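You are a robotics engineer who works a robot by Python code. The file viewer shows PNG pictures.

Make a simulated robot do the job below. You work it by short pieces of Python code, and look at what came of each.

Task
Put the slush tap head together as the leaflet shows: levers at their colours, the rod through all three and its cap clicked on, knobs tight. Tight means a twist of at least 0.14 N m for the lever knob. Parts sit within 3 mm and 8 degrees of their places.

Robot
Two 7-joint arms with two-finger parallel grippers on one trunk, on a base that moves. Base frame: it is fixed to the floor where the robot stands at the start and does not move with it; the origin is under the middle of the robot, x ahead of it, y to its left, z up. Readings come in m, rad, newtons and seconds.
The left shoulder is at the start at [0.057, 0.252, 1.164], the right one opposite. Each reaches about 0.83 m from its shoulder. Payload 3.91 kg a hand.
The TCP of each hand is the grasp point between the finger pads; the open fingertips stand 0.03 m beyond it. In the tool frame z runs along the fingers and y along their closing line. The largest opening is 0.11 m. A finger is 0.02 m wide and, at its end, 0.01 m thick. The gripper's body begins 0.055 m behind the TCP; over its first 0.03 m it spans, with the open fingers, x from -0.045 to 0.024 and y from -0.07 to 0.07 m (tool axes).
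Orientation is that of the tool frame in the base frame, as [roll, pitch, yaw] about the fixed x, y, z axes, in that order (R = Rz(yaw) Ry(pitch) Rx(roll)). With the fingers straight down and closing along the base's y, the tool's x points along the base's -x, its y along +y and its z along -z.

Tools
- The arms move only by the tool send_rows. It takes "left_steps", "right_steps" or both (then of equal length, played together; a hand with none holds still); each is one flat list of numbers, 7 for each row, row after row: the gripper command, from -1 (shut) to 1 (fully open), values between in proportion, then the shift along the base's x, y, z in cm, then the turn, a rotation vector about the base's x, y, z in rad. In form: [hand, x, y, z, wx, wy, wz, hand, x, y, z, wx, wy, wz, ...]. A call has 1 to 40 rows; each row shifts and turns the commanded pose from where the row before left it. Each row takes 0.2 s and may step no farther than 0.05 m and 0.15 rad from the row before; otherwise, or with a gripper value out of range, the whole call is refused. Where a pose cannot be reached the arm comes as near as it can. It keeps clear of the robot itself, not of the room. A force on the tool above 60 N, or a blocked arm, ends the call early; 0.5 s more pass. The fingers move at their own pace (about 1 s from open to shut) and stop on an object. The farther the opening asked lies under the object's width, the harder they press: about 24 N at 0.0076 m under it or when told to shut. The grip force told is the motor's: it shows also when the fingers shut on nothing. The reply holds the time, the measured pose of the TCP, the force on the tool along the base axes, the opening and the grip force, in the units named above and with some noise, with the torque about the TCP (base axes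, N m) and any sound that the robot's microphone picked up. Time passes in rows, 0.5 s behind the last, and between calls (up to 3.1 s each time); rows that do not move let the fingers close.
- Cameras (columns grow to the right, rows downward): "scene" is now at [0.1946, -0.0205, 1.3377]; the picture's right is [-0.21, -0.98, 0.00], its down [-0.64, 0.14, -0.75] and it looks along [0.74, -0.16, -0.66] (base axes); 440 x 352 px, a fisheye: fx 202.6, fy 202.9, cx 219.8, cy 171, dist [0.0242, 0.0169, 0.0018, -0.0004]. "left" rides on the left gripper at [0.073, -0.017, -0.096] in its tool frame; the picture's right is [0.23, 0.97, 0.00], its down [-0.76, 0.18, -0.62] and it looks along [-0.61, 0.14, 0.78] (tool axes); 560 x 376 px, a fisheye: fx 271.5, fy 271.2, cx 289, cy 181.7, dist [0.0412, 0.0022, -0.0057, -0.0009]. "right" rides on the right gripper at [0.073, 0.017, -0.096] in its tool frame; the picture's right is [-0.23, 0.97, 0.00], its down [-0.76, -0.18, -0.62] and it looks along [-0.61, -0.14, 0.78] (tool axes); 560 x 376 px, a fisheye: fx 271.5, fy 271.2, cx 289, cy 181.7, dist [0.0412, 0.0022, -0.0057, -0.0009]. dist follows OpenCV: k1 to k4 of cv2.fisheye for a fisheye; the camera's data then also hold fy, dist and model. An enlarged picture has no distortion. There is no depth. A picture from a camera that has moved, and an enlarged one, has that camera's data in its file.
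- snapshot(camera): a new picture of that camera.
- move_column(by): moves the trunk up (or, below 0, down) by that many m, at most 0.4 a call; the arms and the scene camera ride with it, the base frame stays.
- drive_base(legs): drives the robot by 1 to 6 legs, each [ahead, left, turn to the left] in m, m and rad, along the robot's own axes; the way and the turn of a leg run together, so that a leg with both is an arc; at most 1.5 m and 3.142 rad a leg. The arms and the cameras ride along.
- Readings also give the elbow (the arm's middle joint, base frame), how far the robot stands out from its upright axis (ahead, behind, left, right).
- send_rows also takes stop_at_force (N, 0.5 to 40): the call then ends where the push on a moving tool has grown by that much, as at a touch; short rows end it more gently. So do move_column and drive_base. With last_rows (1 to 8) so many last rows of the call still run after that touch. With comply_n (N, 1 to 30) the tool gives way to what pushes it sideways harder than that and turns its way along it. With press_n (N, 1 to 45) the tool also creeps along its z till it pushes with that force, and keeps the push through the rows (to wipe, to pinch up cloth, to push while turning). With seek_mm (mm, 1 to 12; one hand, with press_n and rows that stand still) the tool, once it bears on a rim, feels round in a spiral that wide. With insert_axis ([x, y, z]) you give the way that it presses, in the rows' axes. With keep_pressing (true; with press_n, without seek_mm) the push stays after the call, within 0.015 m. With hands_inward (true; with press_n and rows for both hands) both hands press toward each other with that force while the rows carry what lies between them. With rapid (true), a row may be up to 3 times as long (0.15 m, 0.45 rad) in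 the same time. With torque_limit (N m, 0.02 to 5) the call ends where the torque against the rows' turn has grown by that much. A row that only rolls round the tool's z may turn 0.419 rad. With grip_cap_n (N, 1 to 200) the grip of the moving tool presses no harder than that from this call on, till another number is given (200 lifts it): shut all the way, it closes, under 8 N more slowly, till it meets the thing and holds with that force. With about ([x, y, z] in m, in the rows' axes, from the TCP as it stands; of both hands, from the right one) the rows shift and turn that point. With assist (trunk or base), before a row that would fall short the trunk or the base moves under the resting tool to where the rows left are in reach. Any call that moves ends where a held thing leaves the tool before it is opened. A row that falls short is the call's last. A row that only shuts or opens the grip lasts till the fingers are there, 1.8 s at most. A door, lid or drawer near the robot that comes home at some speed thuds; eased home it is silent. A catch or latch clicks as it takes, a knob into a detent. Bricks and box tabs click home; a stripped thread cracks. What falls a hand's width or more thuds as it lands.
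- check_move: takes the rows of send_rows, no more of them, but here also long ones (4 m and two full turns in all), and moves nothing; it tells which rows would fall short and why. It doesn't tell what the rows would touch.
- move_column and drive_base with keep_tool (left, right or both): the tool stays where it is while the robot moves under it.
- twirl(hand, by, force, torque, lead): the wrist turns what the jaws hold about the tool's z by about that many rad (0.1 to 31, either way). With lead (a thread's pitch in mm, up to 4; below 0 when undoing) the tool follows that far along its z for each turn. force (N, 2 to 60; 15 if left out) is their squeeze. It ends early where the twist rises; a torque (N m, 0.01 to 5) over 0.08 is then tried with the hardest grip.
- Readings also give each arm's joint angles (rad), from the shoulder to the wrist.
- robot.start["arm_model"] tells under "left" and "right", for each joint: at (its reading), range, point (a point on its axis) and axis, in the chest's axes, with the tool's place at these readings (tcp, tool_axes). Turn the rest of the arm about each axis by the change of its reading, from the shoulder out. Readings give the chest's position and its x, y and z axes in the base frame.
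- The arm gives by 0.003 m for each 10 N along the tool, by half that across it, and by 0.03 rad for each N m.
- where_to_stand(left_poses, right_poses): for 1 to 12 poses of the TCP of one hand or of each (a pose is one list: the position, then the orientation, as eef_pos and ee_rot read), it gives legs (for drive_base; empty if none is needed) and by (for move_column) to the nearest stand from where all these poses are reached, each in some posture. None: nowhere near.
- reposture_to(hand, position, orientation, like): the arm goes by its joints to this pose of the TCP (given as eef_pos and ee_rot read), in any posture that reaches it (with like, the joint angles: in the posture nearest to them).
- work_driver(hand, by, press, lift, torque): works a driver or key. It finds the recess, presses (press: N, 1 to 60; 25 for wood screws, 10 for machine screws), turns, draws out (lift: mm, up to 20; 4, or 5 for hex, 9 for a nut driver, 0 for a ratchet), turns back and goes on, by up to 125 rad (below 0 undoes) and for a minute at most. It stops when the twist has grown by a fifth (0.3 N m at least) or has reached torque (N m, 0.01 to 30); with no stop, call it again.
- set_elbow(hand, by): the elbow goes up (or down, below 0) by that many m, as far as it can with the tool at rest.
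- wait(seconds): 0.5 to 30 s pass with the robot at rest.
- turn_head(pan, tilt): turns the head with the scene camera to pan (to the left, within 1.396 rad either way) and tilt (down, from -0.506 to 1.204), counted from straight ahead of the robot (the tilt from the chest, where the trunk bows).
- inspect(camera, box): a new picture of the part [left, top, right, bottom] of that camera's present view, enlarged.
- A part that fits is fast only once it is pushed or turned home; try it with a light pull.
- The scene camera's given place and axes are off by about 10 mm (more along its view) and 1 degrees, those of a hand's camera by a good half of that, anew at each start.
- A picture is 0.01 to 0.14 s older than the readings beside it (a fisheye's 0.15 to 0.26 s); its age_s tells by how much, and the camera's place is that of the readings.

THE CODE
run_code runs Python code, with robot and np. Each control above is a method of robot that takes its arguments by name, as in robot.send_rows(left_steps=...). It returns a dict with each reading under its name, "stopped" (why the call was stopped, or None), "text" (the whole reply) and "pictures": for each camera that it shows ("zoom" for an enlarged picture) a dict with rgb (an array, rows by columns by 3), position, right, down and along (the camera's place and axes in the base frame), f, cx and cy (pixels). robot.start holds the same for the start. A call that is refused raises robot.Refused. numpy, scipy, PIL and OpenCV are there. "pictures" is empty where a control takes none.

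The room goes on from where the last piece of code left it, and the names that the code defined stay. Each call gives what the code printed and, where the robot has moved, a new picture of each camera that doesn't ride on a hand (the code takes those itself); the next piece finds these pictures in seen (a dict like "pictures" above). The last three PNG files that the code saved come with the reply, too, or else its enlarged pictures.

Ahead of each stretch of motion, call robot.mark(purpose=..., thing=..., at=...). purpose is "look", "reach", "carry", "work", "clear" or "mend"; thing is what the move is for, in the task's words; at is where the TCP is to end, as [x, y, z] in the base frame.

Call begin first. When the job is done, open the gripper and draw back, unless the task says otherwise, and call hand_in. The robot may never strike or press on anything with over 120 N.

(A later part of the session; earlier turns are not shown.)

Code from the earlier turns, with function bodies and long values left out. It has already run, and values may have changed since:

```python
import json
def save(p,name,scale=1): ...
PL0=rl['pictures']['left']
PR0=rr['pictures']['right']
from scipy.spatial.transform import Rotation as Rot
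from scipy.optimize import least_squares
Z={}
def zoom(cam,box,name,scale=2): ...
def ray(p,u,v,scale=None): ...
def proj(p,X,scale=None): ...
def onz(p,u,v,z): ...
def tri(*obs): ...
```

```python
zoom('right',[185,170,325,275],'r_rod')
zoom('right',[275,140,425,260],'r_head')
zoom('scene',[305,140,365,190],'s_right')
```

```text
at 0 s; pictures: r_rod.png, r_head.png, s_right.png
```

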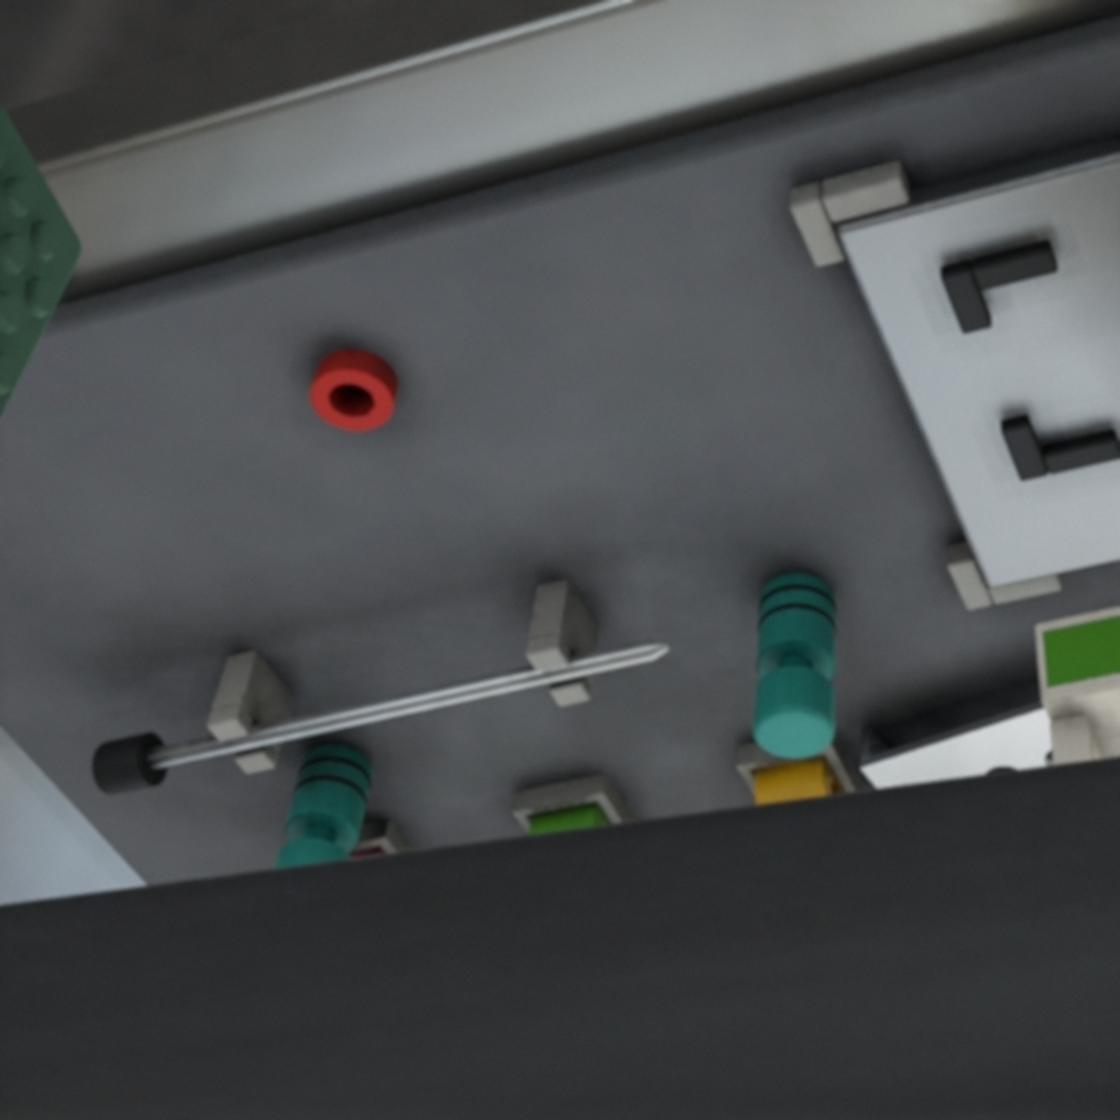

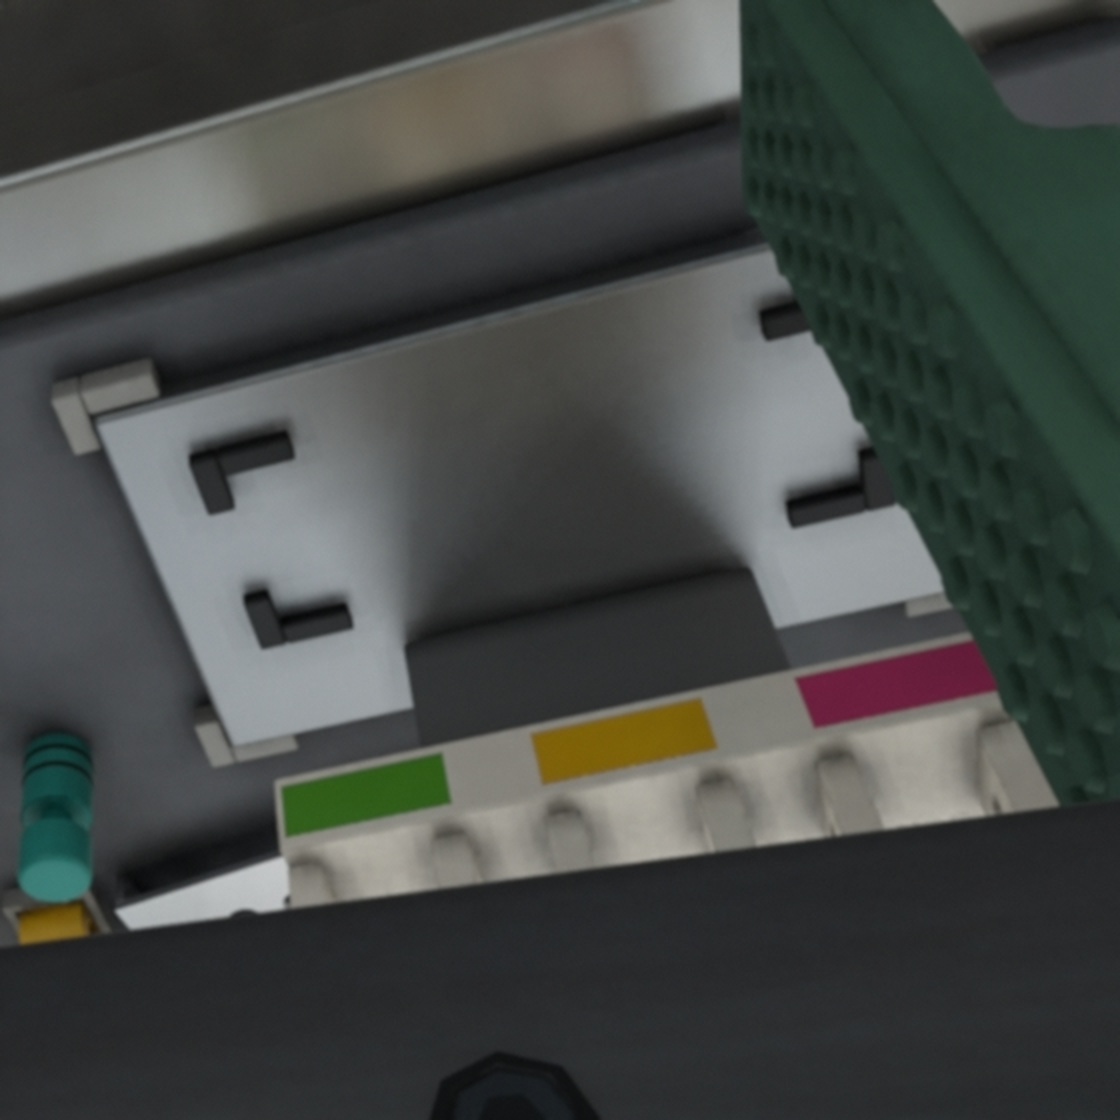

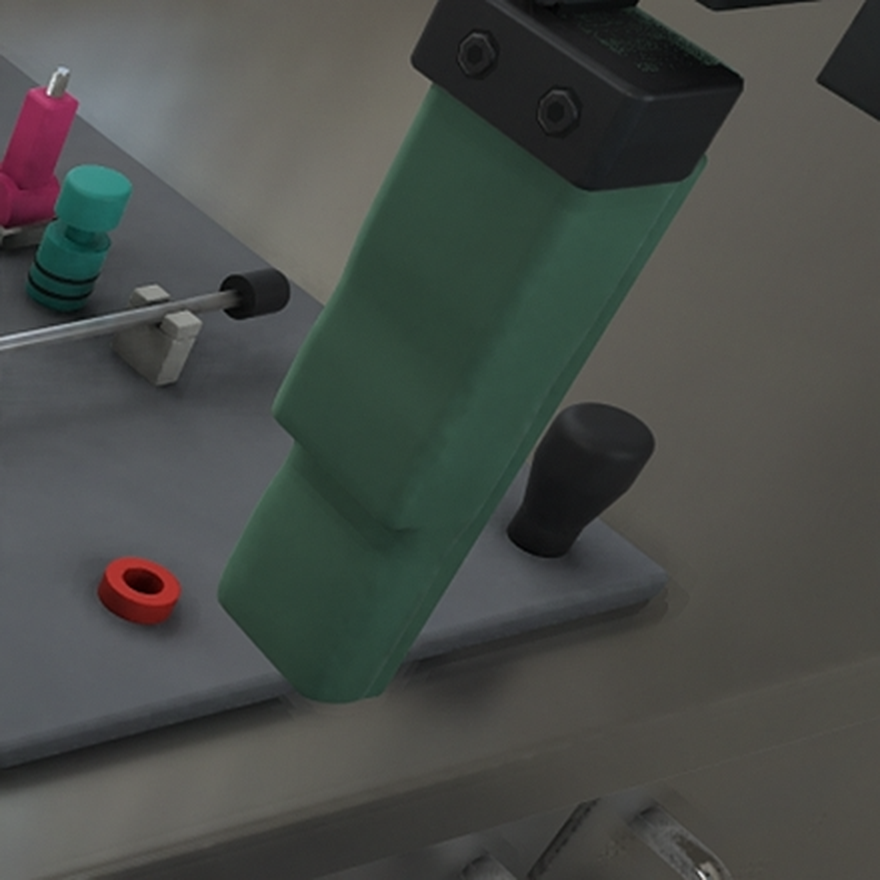

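```python
OBS={}
def ob(name,*l):
    OBS.setdefault(name,[])
    for im,u,v in l:
        OBS[name]=[o for o in OBS[name] if o[0]!=im]+[(im,u,v)]
ob('noz1',('s_noz',185.5,465),('l_noz',885,687.5))
ob('noz2',('s_noz',385,432),('l_noz',623,665))
ob('noz3',('s_noz',576,401.5),('l_noz',357.5,644))
ob('ringB',('s_noz',675,361),('l_noz',240,717))
ob('ringL',('s_cap',650.5,394.5),('l_cap',290,582))
ob('cap',('s_cap',240,446),('l_cap',827,685))
ob('ringR',('s_lev',637,788),('l_head',188,258),('r_rod',352,400))
ob('rackFL',('s_noz',108,533),('l_noz',1000,615))
ob('rackBL',('s_noz',112,467),('l_noz',986,727))
ob('rackBR',('s_noz',651,382),('l_noz',260,667))
ob('rackFR',('s_noz',664,441),('l_noz',251,550))
ob('rackFLb',('s_noz',128,587),('l_noz',1003,556))
ob('gTL',('s_head',615,430),('r_head',451,803),('l_head',497,454))
ob('gBL',('s_head',608,476),('r_head',443,756),('l_head',540,443))
ob('gTR',('s_head',744,406),('r_head',286,835),('l_head',366,439))
ob('gBR',('s_head',735,450),('r_head',283,788),('l_head',415,427))
ob('yTL',('s_head',412,469),('r_head',717,747),('l_head',702,476))
ob('yTR',('s_head',547,446),('r_head',542,783),('l_head',572,462))
ob('yBR',('s_head',541,491),('r_head',533,734),('l_head',609,451))
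ob('yBL',('s_head',408,515),('r_head',701,701),('l_head',736,465))
ob('pTL',('s_head',198,512),('l_head',906,499))
ob('pBL',('s_head',197,557),('l_head',925,487))
ob('pTR',('s_head',340,486),('r_head',814,726),('l_head',772,485))
ob('pBR',('s_head',335,531),('r_head',797,679),('l_head',797,475))
ob('hBL',('s_head',90,327),('l_head',995,737))
ob('hBR',('s_head',600,240),('l_head',526,693))
ob('plFR',('s_base',800,500),('l_head',576,263),('r_rod',840,232))
ob('plFL',('s_base',321,617),('l_base',813,458))
ob('plBR',('s_base',654,314),('r_rod',990,586))
ob('pisA',('s_lev',594,389),('l_head',140,652))
ob('pisB',('s_lev',122,281),('l_head',626,903))
ob('pisC',('s_lev',237,513),('r_rod',793,734))
ob('studP',('s_lev',561,278),('l_head',153,766))
ob('studG',('s_lev',382,309),('l_head',346,784))
ob('studY',('s_lev',195,341),('l_head',537,802))
ob('rodtip',('s_lev',329,586),('r_rod',668,650))
ob('knobA',('s_noz',714,408),('l_noz',140,534))
ob('holeL',('s_head',169,420),('l_head',897,577))
ob('hole2',('s_head',293,399),('l_head',786,566))
ob('hole3',('s_head',383,381),('l_head',701,556))
ob('hole4',('s_head',499,360),('l_head',586,544))
ob('hole5',('s_head',586,344),('l_head',497,534))
ob('hole6',('s_head',697,324),('l_head',379,521))
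for k,v in OBS.items():
    print(k,*tri(*[(Z[i],u,w) for i,u,w in v]))
for k,p in Z.items(): print(k,p['position'],p['along'],p['f'],p['cx'],p['cy'])
```

```text
noz1 [0.7905 0.1666 0.9401] [5.2, 5.2]
noz2 [0.8013 0.1106 0.9358] [5.3, 5.3]
noz3 [0.8131 0.0537 0.9308] [5.1, 5.1]
ringB [0.8634 0.0247 0.9088] [5.7, 5.7]
ringL [0.5758 0.1156 0.9137] [2.5, 2.5]
cap [0.5686 0.1834 0.9259] [2.4, 2.4]
ringR [ 0.594  -0.4535  0.8909] [2.5, 1.1, 2.0]
rackFL [0.7694 0.1874 0.9343] [5.1, 5.1]
rackBL [0.8015 0.1908 0.9352] [5.6, 5.6]
rackBR [0.8345 0.0314 0.9207] [5.1, 5.1]
rackFR [0.8002 0.0282 0.9207] [4.9, 4.9]
rackFLb [0.7691 0.1877 0.9144] [5.0, 5.0]
gTL [ 0.5811 -0.2416  1.0232] [1.3, 2.8, 3.0]
gBL [ 0.5812 -0.2417  1.0096] [0.7, 3.0, 2.8]
gTR [ 0.5853 -0.2779  1.0221] [0.8, 2.5, 2.7]
gBR [ 0.5851 -0.2777  1.0087] [0.3, 2.8, 3.0]
yTL [ 0.575  -0.1863  1.0238] [1.6, 3.1, 4.0]
yTR [ 0.5791 -0.2225  1.0228] [0.9, 3.0, 3.4]
yBR [ 0.5787 -0.2223  1.0098] [0.3, 2.7, 2.6]
yBL [ 0.5751 -0.1865  1.0104] [0.9, 3.3, 3.6]
pTL [ 0.5648 -0.1272  1.0271] [3.0, 3.0]
pBL [ 0.5646 -0.1281  1.0148] [1.8, 1.8]
pTR [ 0.5729 -0.1671  1.0236] [1.3, 3.0, 3.8]
pBR [ 0.5726 -0.1672  1.0113] [1.0, 2.6, 2.4]
hBL [ 0.6416 -0.1184  1.0295] [3.2, 3.2]
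hBR [ 0.6623 -0.2692  1.0244] [1.9, 1.9]
plFR [ 0.5639 -0.3147  0.8943] [2.0, 2.2, 3.1]
plFL [ 0.5351 -0.0933  0.9052] [1.7, 1.7]
plBR [ 0.7078 -0.3056  0.887 ] [1.6, 1.6]
pisA [ 0.7461 -0.5192  0.9309] [0.4, 0.4]
pisB [ 0.8466 -0.3828  0.932 ] [2.5, 2.5]
pisC [ 0.7054 -0.3625  0.931 ] [1.5, 1.5]
studP [ 0.7967 -0.5324  0.9443] [0.8, 0.8]
studG [ 0.7858 -0.4535  0.9471] [1.1, 1.1]
studY [ 0.7763 -0.3762  0.9488] [1.8, 1.8]
rodtip [ 0.6952 -0.3972  0.9032] [1.8, 1.8]
knobA [0.7817 0.0103 0.943 ] [5.0, 5.0]
holeL [ 0.5824 -0.1246  1.0419] [2.4, 2.4]
hole2 [ 0.587  -0.1566  1.0401] [2.1, 2.1]
hole3 [ 0.5895 -0.18    1.04  ] [2.1, 2.1]
hole4 [ 0.5934 -0.2114  1.0393] [1.7, 1.7]
hole5 [ 0.5962 -0.2355  1.0389] [1.5, 1.5]
hole6 [ 0.5999 -0.2672  1.0382] [1.2, 1.2]
s_head [ 0.1946 -0.0205  1.3377] [ 0.7351 -0.161  -0.6586] 1060.5 41.2 302.8
l_head [0.4069 0.1209 1.363 ] [ 0.6064  0.1419 -0.7824] 547.5 917.1 476.8
s_lev [ 0.1946 -0.0205  1.3377] [ 0.7351 -0.161  -0.6586] 1065.2 -224.8 361.9
s_noz [ 0.1946 -0.0205  1.3377] [ 0.7351 -0.161  -0.6586] 1124.9 606.4 334.9
l_noz [0.4069 0.1209 1.363 ] [ 0.6064  0.1419 -0.7824] 1319.9 530.5 262.7
l_cap [0.4069 0.1209 1.363 ] [ 0.6064  0.1419 -0.7824] 1792.4 308.0 896.1
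s_cap [ 0.1946 -0.0205  1.3377] [ 0.7351 -0.161  -0.6586] 1421.7 886.8 -44.8
s_base [ 0.1946 -0.0205  1.3377] [ 0.7351 -0.161  -0.6586] 706.0 161.1 185.8
l_base [0.4069 0.1209 1.363 ] [ 0.6064  0.1419 -0.7824] 542.6 722.1 531.6
r_rod [ 0.2668 -0.2468  1.2783] [ 0.6084 -0.1418 -0.7809] 1011.4 420.0 113.9
r_head [ 0.2668 -0.2468  1.2783] [ 0.6084 -0.1418 -0.7809] 920.0 48.3 209.4
s_right [ 0.1946 -0.0205  1.3377] [ 0.7351 -0.161  -0.6586] 1063.6 -473.2 257.8
at 0 s; pictures: none, as the robot has not moved
```

```python
zoom('left',[125,90,205,190],'l_f1')
zoom('left',[360,135,450,235],'l_f2')
p=Z['l_f1']
def Rm(rpy): return Rot.from_euler('xyz',rpy).as_matrix()
T=np.array(robot.start['left_eef_pos']);R=Rm(robot.start['left_ee_rot'])
for nm,sy in (('l_f1',-1),('l_f2',1)):
    for x in (-0.01,0.01):
        for z in (0.03,0.0):
            print(nm,x,z,proj(Z[nm],T+R@np.array([x,sy*0.055,z])))
print(json.dumps(robot.start['arm_model'],default=lambda o:o.tolist())[:3000])
```

```text
l_f1 -0.01 0.03 [883.2931 649.1536]
l_f1 -0.01 0.0 [681.845  984.9383]
l_f1 0.01 0.03 [880.081  307.8944]
l_f1 0.01 0.0 [654.9772 606.8367]
l_f2 -0.01 0.03 [186.0208 503.9795]
l_f2 -0.01 0.0 [339.7253 875.5465]
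l_f2 0.01 0.03 [344.1134 221.0508]
l_f2 0.01 0.0 [543.5033 575.2076]
{"left": {"at": [2.50664, 0.45029, -1.42541, 1.40866, -1.13761, 1.98828, -2.0546], "range": [[-1.15192, 2.96706], [-0.40143, 2.56563], [-2.56563, 2.56563], [0.03491, 2.51327], [-2.86234, 2.86234], [-2.00713, 2.00713], [-3.00197, 3.00197]], "point": [[0.02, 0.182, 0.0], [0.02, 0.252, 0.0], [0.0733, 0.2955, 0.0724], [0.2019, 0.3701, 0.2542], [0.239, 0.3078, 0.3271], [0.2856, 0.1388, 0.4407], [0.308, 0.1388, 0.3905]], "axis": [[0.0, -1.0, 0.0], [-0.8051, 0.0, 0.5931], [-0.534, -0.4352, -0.7249], [0.834, -0.1304, -0.5361], [-0.2232, 0.8088, -0.544], [0.8081, 0.4657, 0.3608], [-0.4078, 0.0003, 0.9131]], "slides": [false, false, false, false, false, false, false], "tcp": [0.3631, 0.1388, 0.2672], "tool_axes": [[-0.9131, -0.0006, -0.4078], [-0.0005, 1.0, -0.0005], [0.4078, -0.0003, -0.9131]]}, "right": {"at": [0.18151, 2.28062, 0.71524, 2.16613, 2.3438, -1.4673, 0.89972], "range": [[-1.15192, 2.96706], [-0.40143, 2.56563], [-2.56563, 2.56563], [0.03491, 2.51327], [-2.86234, 2.86234], [-2.00713, 2.00713], [-3.00197, 3.00197]], "point": [[0.02, -0.182, 0.0], [0.02, -0.252, 0.0], [0.0083, -0.3277, 0.064], [0.0004, -0.4916, 0.2321], [0.0681, -0.4267, 0.2741], [0.1948, -0.2639, 0.3072], [0.2173, -0.2639, 0.257]], "axis": [[0.0, -1.0, 0.0], [-0.9836, 0.0, -0.1805], [-0.1177, -0.7585, 0.6409], [-0.7484, 0.492, 0.4448], [0.6065, 0.7791, 0.1586], [0.7149, -0.6216, 0.3203], [0.4089, 0.0, -0.9126]], "slides": [false, false, false, false, false, false, false], "tcp": [0.2725, -0.2639, 0.1338], "tool_axes": [[-0.9126, -0.0003, -0.4089], [-0.0003, 1.0, -0.0001], [0.4089, 0.0, -0.9126]]}}
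at 0 s; pictures: l_f1.png, l_f2.png
```

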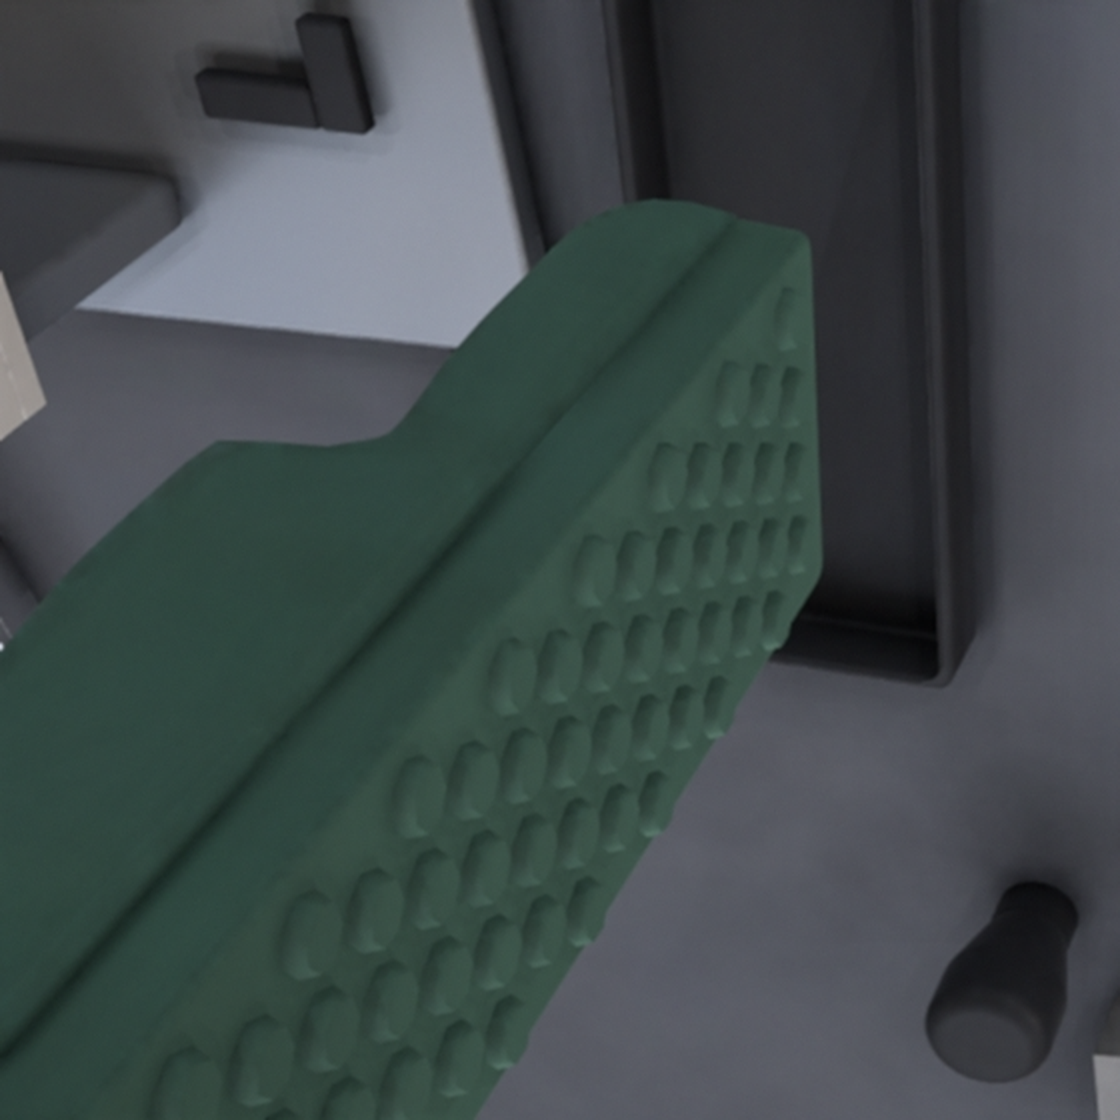

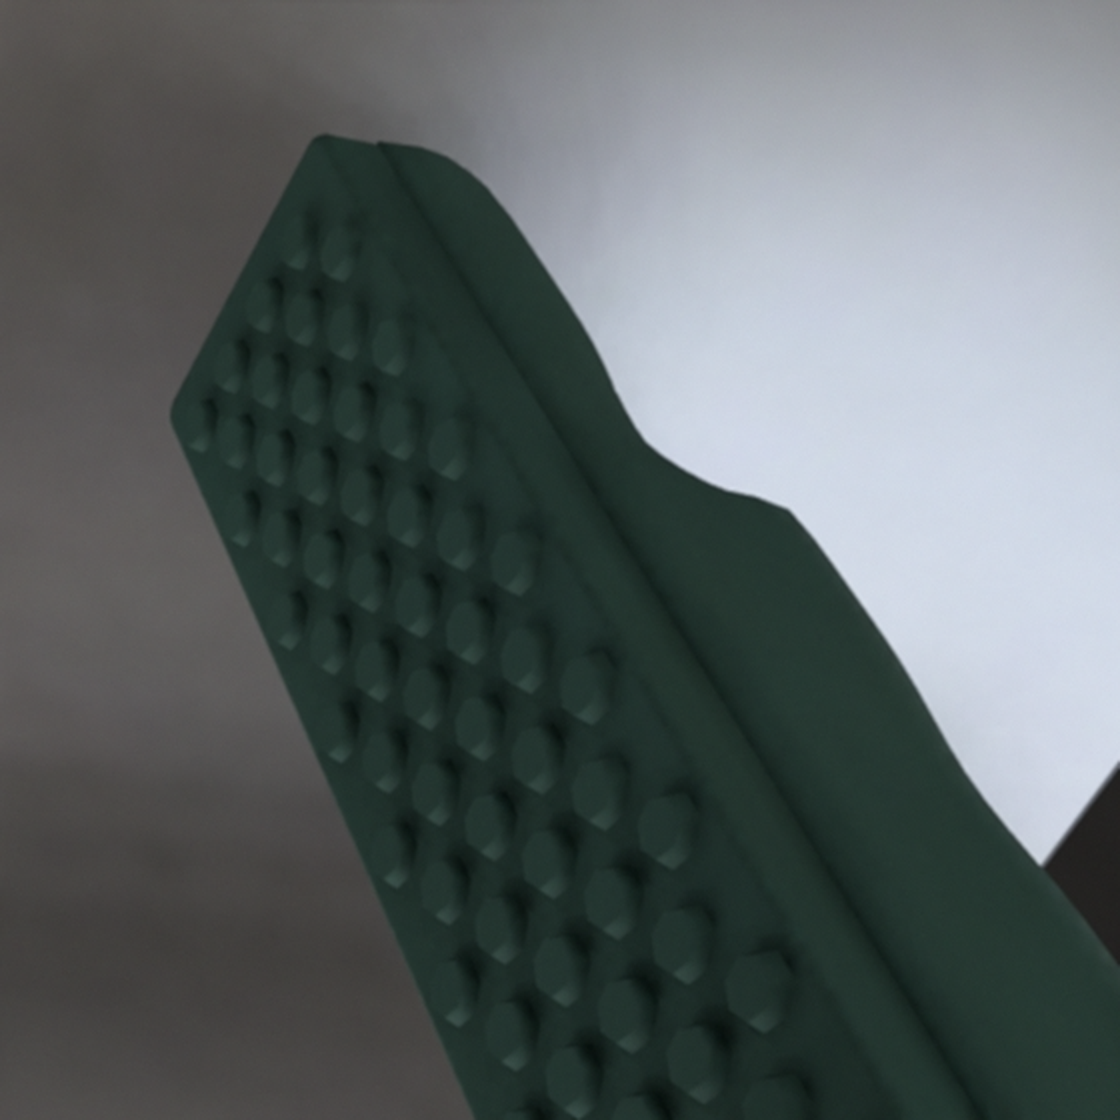

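```python
zoom('right',[130,145,210,235],'r_f1')
zoom('right',[365,105,445,195],'r_f2')
zoom('scene',[20,70,130,130],'s_lf')
```

```text
at 0 s; pictures: r_f1.png, r_f2.png, s_lf.png
```

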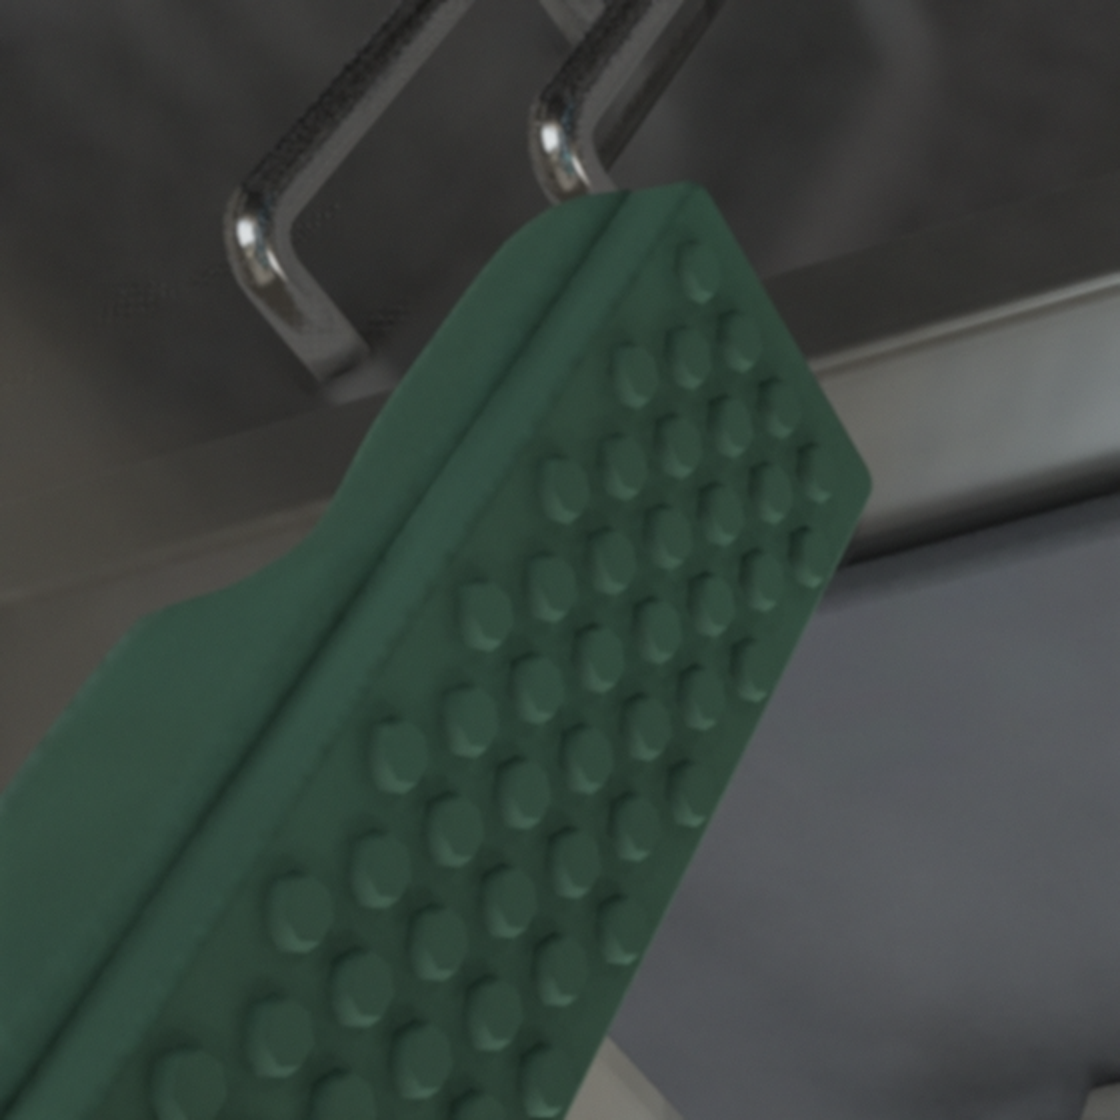

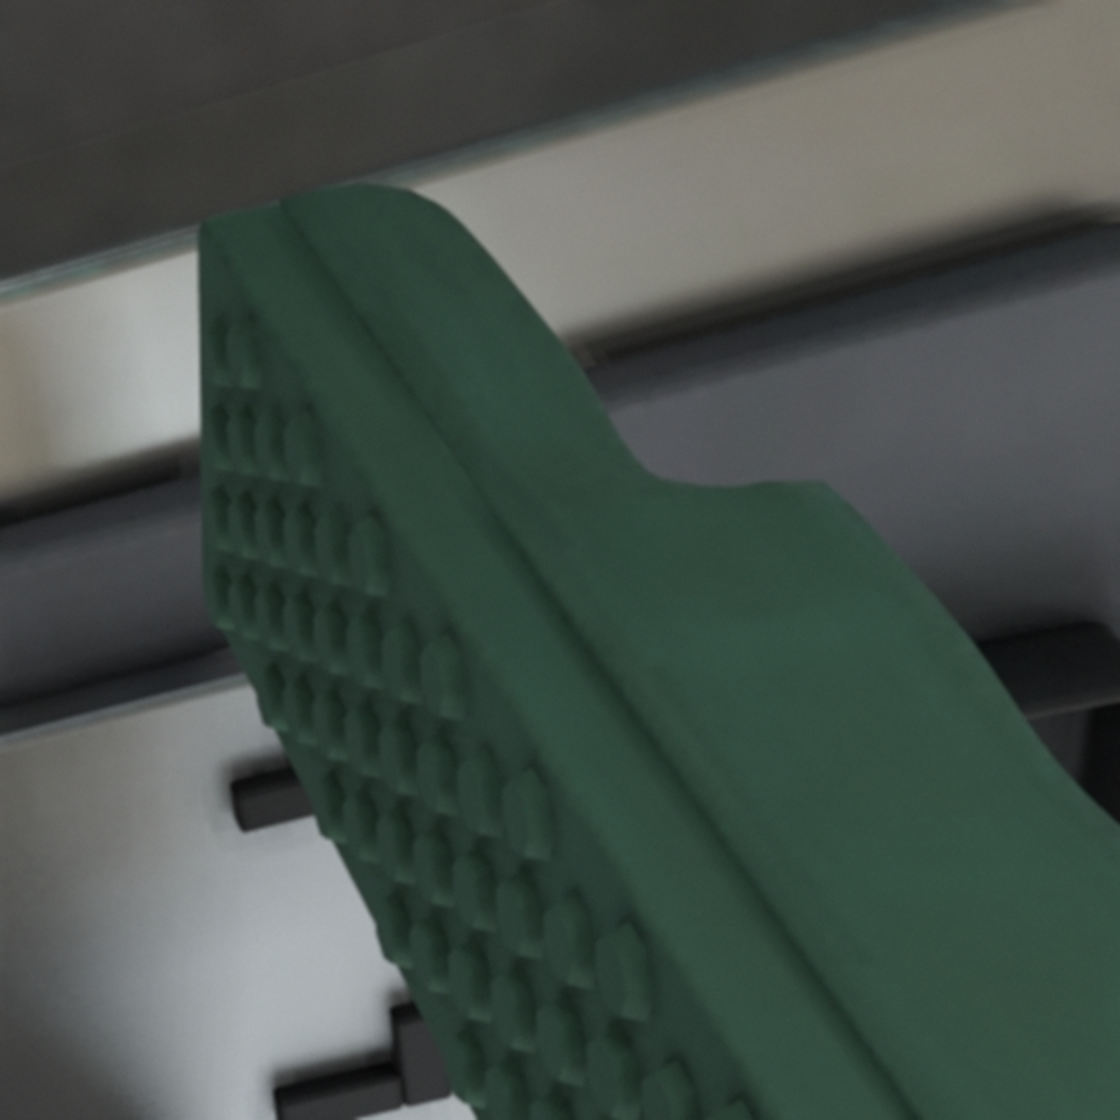

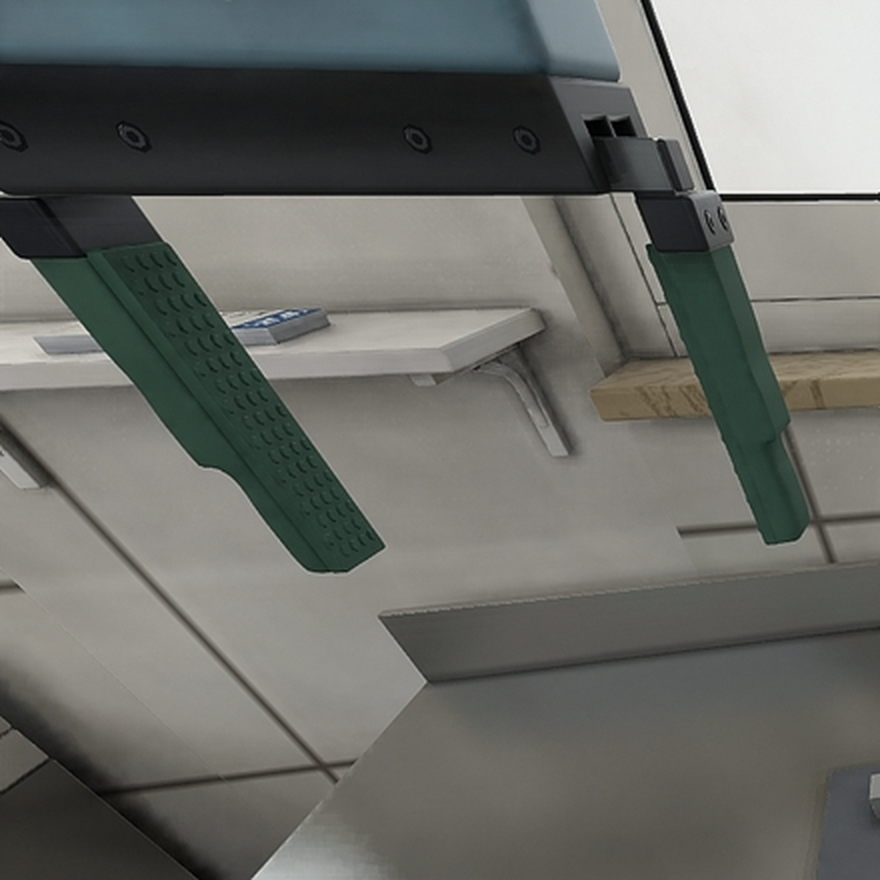

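```python
S=robot.start
STN=[0]
for k,p in Z.items():
    p['stn']=0; p['S']={kk:S[kk] for kk in S if kk not in('pictures','arm_model','text')}
def zoom(cam,box,name,scale=2,sv=True):
    r=robot.inspect(camera=cam,box=[int(round(b)) for b in box])
    p=r['pictures']['zoom']; p['scale']=scale; p['cam']=cam; p['stn']=STN[0]
    p['S']={kk:S[kk] for kk in S if kk not in('pictures','arm_model','text')}
    Z[name]=p
    if sv: save(p,name+'.png',scale)
    return p
def snap(cam,name,scale=2,sv=True):
    r=robot.snapshot(camera=cam)
    p=r['pictures'][cam]; p['scale']=scale; p['cam']=cam; p['stn']=STN[0]
    p['S']={kk:S[kk] for kk in S if kk not in('pictures','arm_model','text')}
    Z[name]=p
    if sv: save(p,name+'.png',scale)
    return p
def camR(p):
    M=np.array([p['right'],p['down'],p['along']]).T
    U,_,Vt=np.linalg.svd(M); return U@Vt
NOM={}
for h,P in (('left',PL0),('right',PR0)):
    T=np.array(S[h+'_eef_pos']);R=Rm(S[h+'_ee_rot'])
    NOM[h]=(R.T@(P['position']-T),R.T@camR(P)); print(h,NOM[h])
r=robot.inspect(camera='left',box=[0,0,100,100]); print(r.keys(), r['pictures']['zoom']['position'],r['pictures']['zoom']['along'])
r=robot.snapshot(camera='left'); print(r.keys(), r['pictures']['left']['position'],r['pictures']['left']['along'])
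```

```text
left (array([ 0.0731, -0.0175, -0.0941]), array([[ 0.2275, -0.7612, -0.6073],
       [ 0.9738,  0.1792,  0.1403],
       [ 0.002 , -0.6233,  0.782 ]]))
right (array([ 0.0734,  0.0192, -0.096 ]), array([[-0.2251, -0.7627, -0.6063],
       [ 0.9743, -0.174 , -0.1429],
       [ 0.0035, -0.6229,  0.7823]]))
dict_keys(['stopped', 'text', '1.16 times; it has an f, cx and cy of its own', 'pictures']) [0.4069 0.1209 1.363 ] [ 0.6064  0.1419 -0.7824]
dict_keys(['stopped', 'text', 'taken', 'pictures']) [0.4069 0.1209 1.363 ] [ 0.6064  0.1419 -0.7824]
at 0 s; pictures: 028_zoom.png
```

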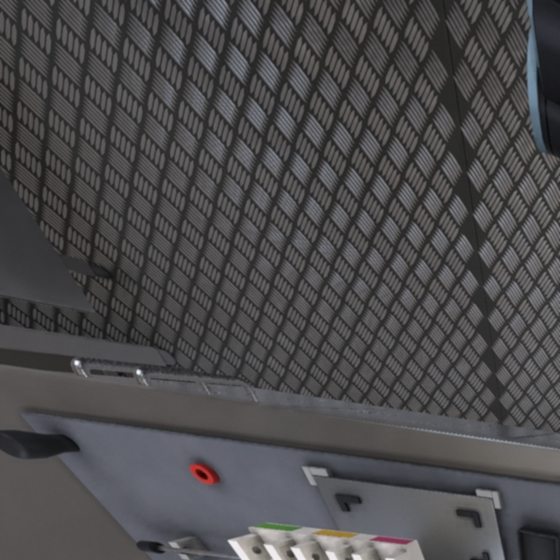

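```python
def mkNOM(s):
    r=np.array([0.2268*s,0.9739,0]); a=np.array([-0.6070,0.1414*s,0.7820]); r/=np.linalg.norm(r); a-=r*(a@r); a/=np.linalg.norm(a)
    return np.array([0.073,-0.017*s,-0.096]),np.array([r,np.cross(a,r),a]).T
NOM={'left':mkNOM(1),'right':mkNOM(-1)}
def toolof(p):
    t,Rc=NOM[p['cam']]; R=camR(p)@Rc.T
    return np.array(p['position'])-R@t,R
def tool(h):
    p=robot.snapshot(camera=h)['pictures'][h]; p['cam']=h
    return toolof(p)
TOOLS={0:{h:tool(h) for h in('left','right')}}
print(TOOLS)
MOUNT={c:np.zeros(6) for c in('left','right','scene')}
# tool point observations: (image,u,v,hand,point in tool)
TOBS=[('l_f1',810,232,'left',(0.01,-0.055,0.03)),('l_f1',823,577,'left',(-0.01,-0.055,0.03)),
('l_f2',319,131,'left',(0.01,0.055,0.03)),('l_f2',168,413,'left',(-0.01,0.055,0.03)),
('r_f1',701,180,'right',(0.01,-0.055,0.03)),('r_f1',875,485,'right',(-0.01,-0.055,0.03)),
('r_f2',198,223,'right',(0.01,0.055,0.03)),('r_f2',207,617,'right',(-0.01,0.055,0.03)),
('s_lf',385,547,'left',(-0.01,0.055,0.03)),('s_lf',349,571,'left',(0.01,0.055,0.03)),
('s_right',381,694,'right',(0.01,0.055,0.03)),]
def dirc(p,u,v):
    o,d=ray(p,u,v); return camR(p).T@d
SAMEZ=[['noz1','noz2','noz3'],['ringB','ringL','ringR'],['rackFL','rackBL','rackBR','rackFR'],['gTL','gTR','yTL','yTR','pTL','pTR'],['gBL','gBR','yBL','yBR','pBL','pBR'],['hBL','hBR'],['plFR','plFL','plBR'],['pisA','pisB','pisC'],['studP','studG','studY'],['holeL','hole2','hole3','hole4','hole5','hole6']]
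PTS={}; STNERR={}; SIG={}
def BA(verbose=True,sp=0.0003,sr=0.0007,sps=0.001,srs=0.002):
    names=[k for k,v in OBS.items() if len(v)>=2]
    cams=['left','right','scene']
    stns=sorted({(Z[i]['cam'],Z[i]['stn']) for k in names for i,_,_ in OBS[k]})
    si={s:i for i,s in enumerate(stns)}; ni={k:i for i,k in enumerate(names)}
    X0=np.array([PTS[k] if k in PTS else tri(*[(Z[i],u,w) for i,u,w in OBS[k]])[0] for k in names])
    O=[(ni[k],cams.index(Z[i]['cam']),si[(Z[i]['cam'],Z[i]['stn'])],Z[i]['position'],camR(Z[i]),dirc(Z[i],u,v),SIG.get(k,1.5)/(Z[i]['f']*Z[i]['scale']),k,i) for k in names for i,u,v in OBS[k]]
    oi=np.array([o[0] for o in O]);oc=np.array([o[1] for o in O]);os_=np.array([o[2] for o in O])
    oP=np.array([o[3] for o in O]);oR=np.array([o[4] for o in O]);oD=np.array([o[5] for o in O]);oS=np.array([o[6] for o in O])
    oS=np.maximum(oS,0.0006)
    TO=[]
    for im,u,v,h,pt in TOBS:
        p=Z[im]
        T,R=toolof(p) if p['cam']==h else TOOLS[p['stn']][h]
        q=camR(p).T@(T+R@np.array(pt)-p['position'])
        TO.append((cams.index(p['cam']),q,dirc(p,u,v),0.0004 if p['cam']==h else 0.001))
    sz=[[ni[k] for k in g if k in ni] for g in SAMEZ]
    ss=np.array([[sps]*3+[srs]*3 if s[0]=='scene' else [sp]*3+[sr]*3 for s in stns])
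    def f(x,det=False):
        m=x[:18].reshape(3,6); e=x[18:18+6*len(stns)].reshape(-1,6); X=x[18+6*len(stns):].reshape(-1,3)
        q=np.einsum('nji,nj->ni',oR,X[oi]-oP)
        mm=m[oc]+e[os_]
        q=Rot.from_rotvec(mm[:,3:]).inv().apply(q-mm[:,:3])
        dist=np.linalg.norm(q,axis=1)
        er=q/dist[:,None]-oD
        res=[(er/oS[:,None]).ravel()]
        tr=[]
        for c,qq,d,s in TO:
            qq=Rot.from_rotvec(m[c,3:]).inv().apply(qq-m[c,:3]); n=np.linalg.norm(qq); tr.append((qq-d*n)); res.append(tr[-1]/s)
        res.append((m/np.array([[.004]*3+[.008]*3]*2+[[.008]*3+[.014]*3])).ravel())
        res.append((e/ss).ravel())
        for g in sz:
            if len(g)>1: res.append((X[g,2]-X[g,2].mean())/0.0002)
        if det: return np.linalg.norm(er,axis=1)*dist*1000,np.array(tr)*1000
        return np.concatenate(res)
    x0=np.concatenate([np.concatenate([MOUNT[c] for c in cams]),np.zeros(6*len(stns)),X0.ravel()])
    sol=least_squares(f,x0,loss='soft_l1',x_scale=0.001,max_nfev=60)
    x=sol.x
    for i,c in enumerate(cams): MOUNT[c]=x[6*i:6*i+6].copy()
    e=x[18:18+6*len(stns)].reshape(-1,6)
    for s in stns: STNERR[s]=e[si[s]].copy()
    X=x[18+6*len(stns):].reshape(-1,3)
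    for k in names: PTS[k]=X[ni[k]].copy()
    er,tr=f(x,True)
    try: sd=np.sqrt(np.diag(np.linalg.inv(sol.jac.T@sol.jac)))
    except: sd=x*0
    for i,c in enumerate(cams): print(c,np.round(MOUNT[c]*1000,1),'sd',np.round(sd[6*i:6*i+6]*1000,1))
    print('rms mm',np.sqrt((er**2).mean()).round(2),'worst',[(O[j][7],O[j][8],er[j].round(2)) for j in np.argsort(-er)[:6]])
    print('tool res',np.linalg.norm(tr,axis=1).round(2))
    if verbose:
        for k in names:
            if verbose is True or k in verbose: print(k,PTS[k],np.round(sd[18+6*len(stns)+3*ni[k]:][:3]*1000,1))
def C(p):
    if isinstance(p,str): p=Z[p]
    m=MOUNT[p['cam']]+STNERR.get((p['cam'],p['stn']),0); R=camR(p); q=dict(p)
    q['position']=p['position']+R@m[:3]; R2=R@Rot.from_rotvec(m[3:]).as_matrix()
    q['right'],q['down'],q['along']=R2.T
    return q
BA()
```

```text
{0: {'left': (array([0.4798, 0.138 , 1.267 ]), array([[-1.    , -0.0013, -0.0005],
       [-0.0013,  1.    , -0.0004],
       [ 0.0005, -0.0004, -1.    ]])), 'right': (array([ 0.34  , -0.2639,  1.1824]), array([[-1.    , -0.0001,  0.0017],
       [-0.0001,  1.    , -0.0007],
       [-0.0017, -0.0007, -1.    ]]))}}
left [ 1.7  1.7  3.3 -7.7 -3.3 14.2] sd [0.5 0.8 0.6 5.4 2.7 2.6]
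right [ 7.  -4.   3.1  7.6 -2.2 -7.3] sd [0.8 0.8 0.6 5.4 4.8 2.4]
scene [-4.4  5.1  1.5 -2.8  4.8 -9.4] sd [1.4 1.4 1.1 4.8 3.  2.4]
rms mm 0.41 worst [('pBR', 'l_head', np.float64(2.11)), ('pTL', 'l_head', np.float64(1.48)), ('yBR', 'l_head', np.float64(1.03)), ('gBR', 'l_head', np.float64(1.0)), ('ringR', 'l_head', np.float64(0.88)), ('studP', 'l_head', np.float64(0.8))]
tool res [0.06 0.4  0.45 0.31 0.09 0.79 0.26 0.56 0.85 0.65 1.19]
noz1 [0.8203 0.1751 0.9107] [4.3 1.4 3.1]
noz2 [0.8261 0.1152 0.9107] [4.4 1.2 3.1]
noz3 [0.8322 0.0556 0.9107] [4.5 1.2 3.1]
ringB [0.8836 0.0254 0.8884] [5.  1.4 2.6]
ringL [0.5891 0.1214 0.8883] [2.5 0.9 2.5]
cap [0.5846 0.1937 0.8964] [2.4 1.1 2.4]
ringR [ 0.5904 -0.4465  0.8884] [2.9 3.2 2.5]
rackFL [0.8007 0.198  0.9019] [4.1 1.5 3.1]
rackBL [0.8361 0.2018 0.9019] [4.5 1.5 3.1]
rackBR [0.8525 0.0324 0.9018] [4.7 1.3 3.1]
rackFR [0.8171 0.0293 0.9018] [4.3 1.2 3.1]
rackFLb [0.8004 0.1983 0.8808] [4.6 1.5 3.6]
gTL [ 0.5789 -0.2362  1.0189] [1.9 1.3 1.5]
gBL [ 0.5784 -0.2361  1.006 ] [1.9 1.4 1.5]
gTR [ 0.582  -0.2718  1.0189] [2.  1.5 1.5]
gBR [ 0.5814 -0.2716  1.006 ] [2.  1.5 1.5]
yTL [ 0.5732 -0.1814  1.0189] [1.8 1.2 1.5]
yTR [ 0.5766 -0.2171  1.0189] [1.8 1.3 1.4]
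yBR [ 0.5757 -0.2168  1.006 ] [1.9 1.3 1.5]
yBL [ 0.573  -0.1815  1.006 ] [1.8 1.2 1.5]
pTL [ 0.5681 -0.1264  1.0189] [1.8 1.  1.5]
pBL [ 0.5675 -0.1268  1.006 ] [1.8 1.  1.5]
pTR [ 0.571  -0.1623  1.0189] [1.7 1.1 1.4]
pBR [ 0.5706 -0.1621  1.006 ] [1.8 1.2 1.5]
hBL [ 0.6454 -0.1174  1.0212] [2.2 1.1 1.8]
hBR [ 0.6603 -0.2651  1.0212] [2.5 1.8 1.9]
plFR [ 0.562  -0.3098  0.8899] [2.6 2.1 2.5]
plFL [ 0.5407 -0.0935  0.8899] [2.4 1.2 2.5]
plBR [ 0.6946 -0.2969  0.8899] [3.8 2.4 2.5]
pisA [ 0.7384 -0.5091  0.9321] [4.1 4.  2.8]
pisB [ 0.8401 -0.3766  0.9321] [4.8 3.3 2.8]
pisC [ 0.6941 -0.3526  0.9321] [3.6 2.7 2.8]
studP [ 0.7865 -0.5203  0.9473] [4.4 4.2 2.8]
studG [ 0.7791 -0.4455  0.9473] [4.1 3.6 2.8]
studY [ 0.7719 -0.3709  0.9473] [4.  3.  2.8]
rodtip [ 0.6825 -0.386   0.9065] [4.2 3.2 3.4]
knobA [0.7963 0.0111 0.9261] [3.9 1.2 2.8]
holeL [ 0.5855 -0.1233  1.0338] [1.7 1.  1.5]
hole2 [ 0.5883 -0.1545  1.0338] [1.8 1.1 1.5]
hole3 [ 0.5908 -0.178   1.0338] [1.8 1.2 1.5]
hole4 [ 0.5939 -0.2089  1.0338] [1.9 1.4 1.5]
hole5 [ 0.5962 -0.2326  1.0338] [2.  1.5 1.5]
hole6 [ 0.5991 -0.2636  1.0338] [2.  1.6 1.5]
at 0 s; pictures: none, as the robot has not moved
```

```python
a=PTS['holeL']-PTS['hole6']; YAW=np.arctan2(-a[0],a[1]); print(np.degrees(YAW))
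def Rz(a): return Rot.from_rotvec([0,0,a]).as_matrix()
zt=PTS['hBL'][2]
B=[onz(C('l_head'),u,v,zt) for u,v in((900,656),(719,636),(534,615))]
O=B[1].copy(); RH=Rz(YAW)
def H(X): return np.round(RH.T@(np.array(X)-O)*1000,1)
print(B)
for k in PTS: print(k,H(PTS[k]))
for uv in ((862,636),(940,668),(925,686),(880,627)): print('bore rim',H(onz(C('l_head'),*uv,zt)))
# cheek top corners
print('cheek', H(tri((C('s_head'),154,360),(C('l_head'),885,630))[0]), H(tri((C('s_head'),189,410),(C('l_head'),853,548))[0]),H(tri((C('s_head'),219,405),(C('l_head'),828,545))[0]))
for n,uv in (('knobB',('s_base',293,160)),('knobC',('s_right',606,430))): print(n,onz(C(uv[0]),uv[1],uv[2],0.926),H(onz(C(uv[0]),uv[1],uv[2],0.926)))
for uv in ((364,928),(655,913),(606,872),(363,884)): print('grate',H(onz(C('l_base'),*uv,0.895)))
for uv in ((53,335),(166,319),(226,560),(88,582)): print('tray',H(onz(C('s_base'),*uv,0.895)))
for uv in ((303,447),(364,433),(342,533),(356,565),(417,547),(610,381),(663,368),(680,395),(740,470),(680,485)): print('corner',H(onz(C('s_base'),*uv,0.894)))
for uv in ((0,800),(880,570)): print('edge',H(onz(C('s_base'),*uv,0.872)))
for uv in ((0,880),(880,645)): print('edge2',H(onz(C('s_base'),*uv,0.872)))
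```

```text
5.550869323345892
[array([ 0.62  , -0.1399,  1.0212]), array([ 0.6249, -0.1944,  1.0212]), array([ 0.6296, -0.2485,  1.0212])]
noz1 [ 230.2  348.8 -110.5]
noz2 [ 230.2  288.7 -110.5]
noz3 [ 230.5  228.7 -110.5]
ringB [ 278.7  193.7 -132.8]
ringL [  -5.1  317.7 -132.9]
cap [  -2.6  390.1 -124.8]
ringR [ -58.8 -247.6 -132.9]
rackFL [ 212.9  373.5 -119.3]
rackBL [ 248.5  373.9 -119.3]
rackBR [ 248.5  203.7 -119.4]
rackFR [ 212.9  204.1 -119.4]
rackFLb [ 212.6  373.9 -140.4]
gTL [-49.8 -37.2  -2.3]
gBL [-50.4 -37.  -15.2]
gTR [-50.2 -72.9  -2.3]
gBR [-50.8 -72.6 -15.2]
yTL [-50.2  18.   -2.3]
yTR [-50.4 -17.9  -2.3]
yBR [-51.2 -17.6 -15.2]
yBL [-50.5  17.8 -15.2]
pTL [-50.   73.2  -2.3]
pBL [-50.6  72.8 -15.2]
pTR [-50.5  37.2  -2.3]
pBR [-51.   37.4 -15.2]
hBL [27.9 74.7  0. ]
hBR [ 28.4 -73.8  -0. ]
plFR [ -73.8 -108.8 -131.3]
plFL [ -74.1  108.6 -131.3]
plBR [  59.4 -108.8 -131.3]
pisA [  82.5 -324.2  -89.1]
pisB [ 196.5 -202.1  -89.2]
pisC [  53.5 -164.2  -89.1]
studP [ 129.3 -340.1  -73.9]
studG [ 129.2 -264.9  -73.9]
studY [ 129.2 -189.9  -73.9]
rodtip [  38.8 -196.3 -114.7]
knobA [190.4 188.  -95.1]
holeL [-32.4  74.6  12.6]
hole2 [-32.6  43.2  12.6]
hole3 [-32.4  19.7  12.6]
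hole4 [-32.3 -11.4  12.6]
hole5 [-32.3 -35.3  12.6]
hole6 [-32.4 -66.4  12.6]
bore rim [-5.4 45.4  0. ]
bore rim [ 3.2 66.   0. ]
bore rim [10.5 58.6  0. ]
bore rim [-9.2 52.4  0. ]
cheek [-20.9  74.1  23.1] [-45.3  74.9  24.5] [-45.   67.6  24. ]
knobB [ 0.8116 -0.1364  0.926 ] [191.4  39.7 -95.2]
knobC [ 0.5887 -0.5907  0.926 ] [ -74.4 -390.9  -95.2]
grate [ 166.1 -160.5 -126.2]
grate [ 140.3  -14.3 -126.2]
grate [ 119.2  -30.  -126.2]
grate [ 139.7 -148.6 -126.2]
tray [ 123.7  180.8 -126.2]
tray [ 119.7  126.1 -126.2]
tray [ -38.5  137.6 -126.2]
tray [ -33.5  193.2 -126.2]
corner [  15.9   88.1 -127.2]
corner [  16.4   59.4 -127.2]
corner [ -37.6   87.6 -127.2]
corner [ -55.8   87.7 -127.2]
corner [ -54.    60.5 -127.2]
corner [  15.9  -61.9 -127.2]
corner [  16.9  -90.1 -127.2]
corner [  -2.5  -88.6 -127.2]
corner [ -53.8  -90.1 -127.2]
corner [ -54.3  -60.6 -127.2]
edge [-106.2  241.5 -149.2]
edge [-106.7 -132.2 -149.2]
edge2 [-137.7  245.9 -149.2]
edge2 [-141.1 -108.8 -149.2]
at 0 s; pictures: none, as the robot has not moved
```

```python
def W(u,v,w): return O+RH@np.array([u,v,w])/1000
RD=np.diag([-1.,1,-1])
def ori(yaw=0,pitch=0):
    # yaw about vertical (deg, head frame); pitch>0: fingers point forward
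    return RH@Rz(np.radians(yaw))@Rot.from_rotvec([0,-np.radians(pitch),0]).as_matrix()@RD
def pose(X,R): return list(X)+list(Rot.from_matrix(R).as_euler('xyz'))
LP=[pose(W(230,349,-85),ori()),pose(W(230,229,-85),ori()),pose(W(279,194,-107),ori()),pose(W(279,194,-50),ori()),pose(W(-5,318,-107),ori()),pose(W(0,-55,60),ori()),pose(W(0,55,30),ori()),pose(W(191,40,-80),ori()),pose(W(-32,0,130),ori()),pose(W(-32,120,12),ori(-90,90)),pose(W(-19,85,-105),ori(-90,45)),pose(W(-45,165,-110),ori(0,45))]
RP=[pose(W(196,-202,-75),ori()),pose(W(129,-340,-75),ori()),pose(W(-59,-248,-107),ori()),pose(W(-74,-391,-85),ori()),pose(W(0,55,60),ori()),pose(W(-32,55,70),ori()),pose(W(39,-370,-95),ori(90,20)),pose(W(-32,-90,35),ori(90,20)),pose(W(140,-170,-110),ori(80,45)),pose(W(-19,-85,-100),ori(90,45))]
r=robot.where_to_stand(left_poses=LP,right_poses=RP); print(r['text'])
r=robot.where_to_stand(left_poses=LP); print(r['text'])
r=robot.where_to_stand(right_poses=RP); print(r['text'])
print(H([0,0,0]),W(-450,0,0))
zoom('left',[150,0,420,60],'t')
```

```text
solution.py:74: UserWarning: Gimbal lock detected. Setting third angle to zero since it is not possible to uniquely determine all angles.
legs: None
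by: None
legs: [[0.075, 0.075, 0.0], [0.0, 0.0, -1.047]]
by: 0.0
legs: [[0.3, 0.0, 0.0]]
by: 0.0
[ -603.2   253.9 -1021.2] [ 0.1771 -0.2379  1.0212]
at 0 s; pictures: scene, t.png
```

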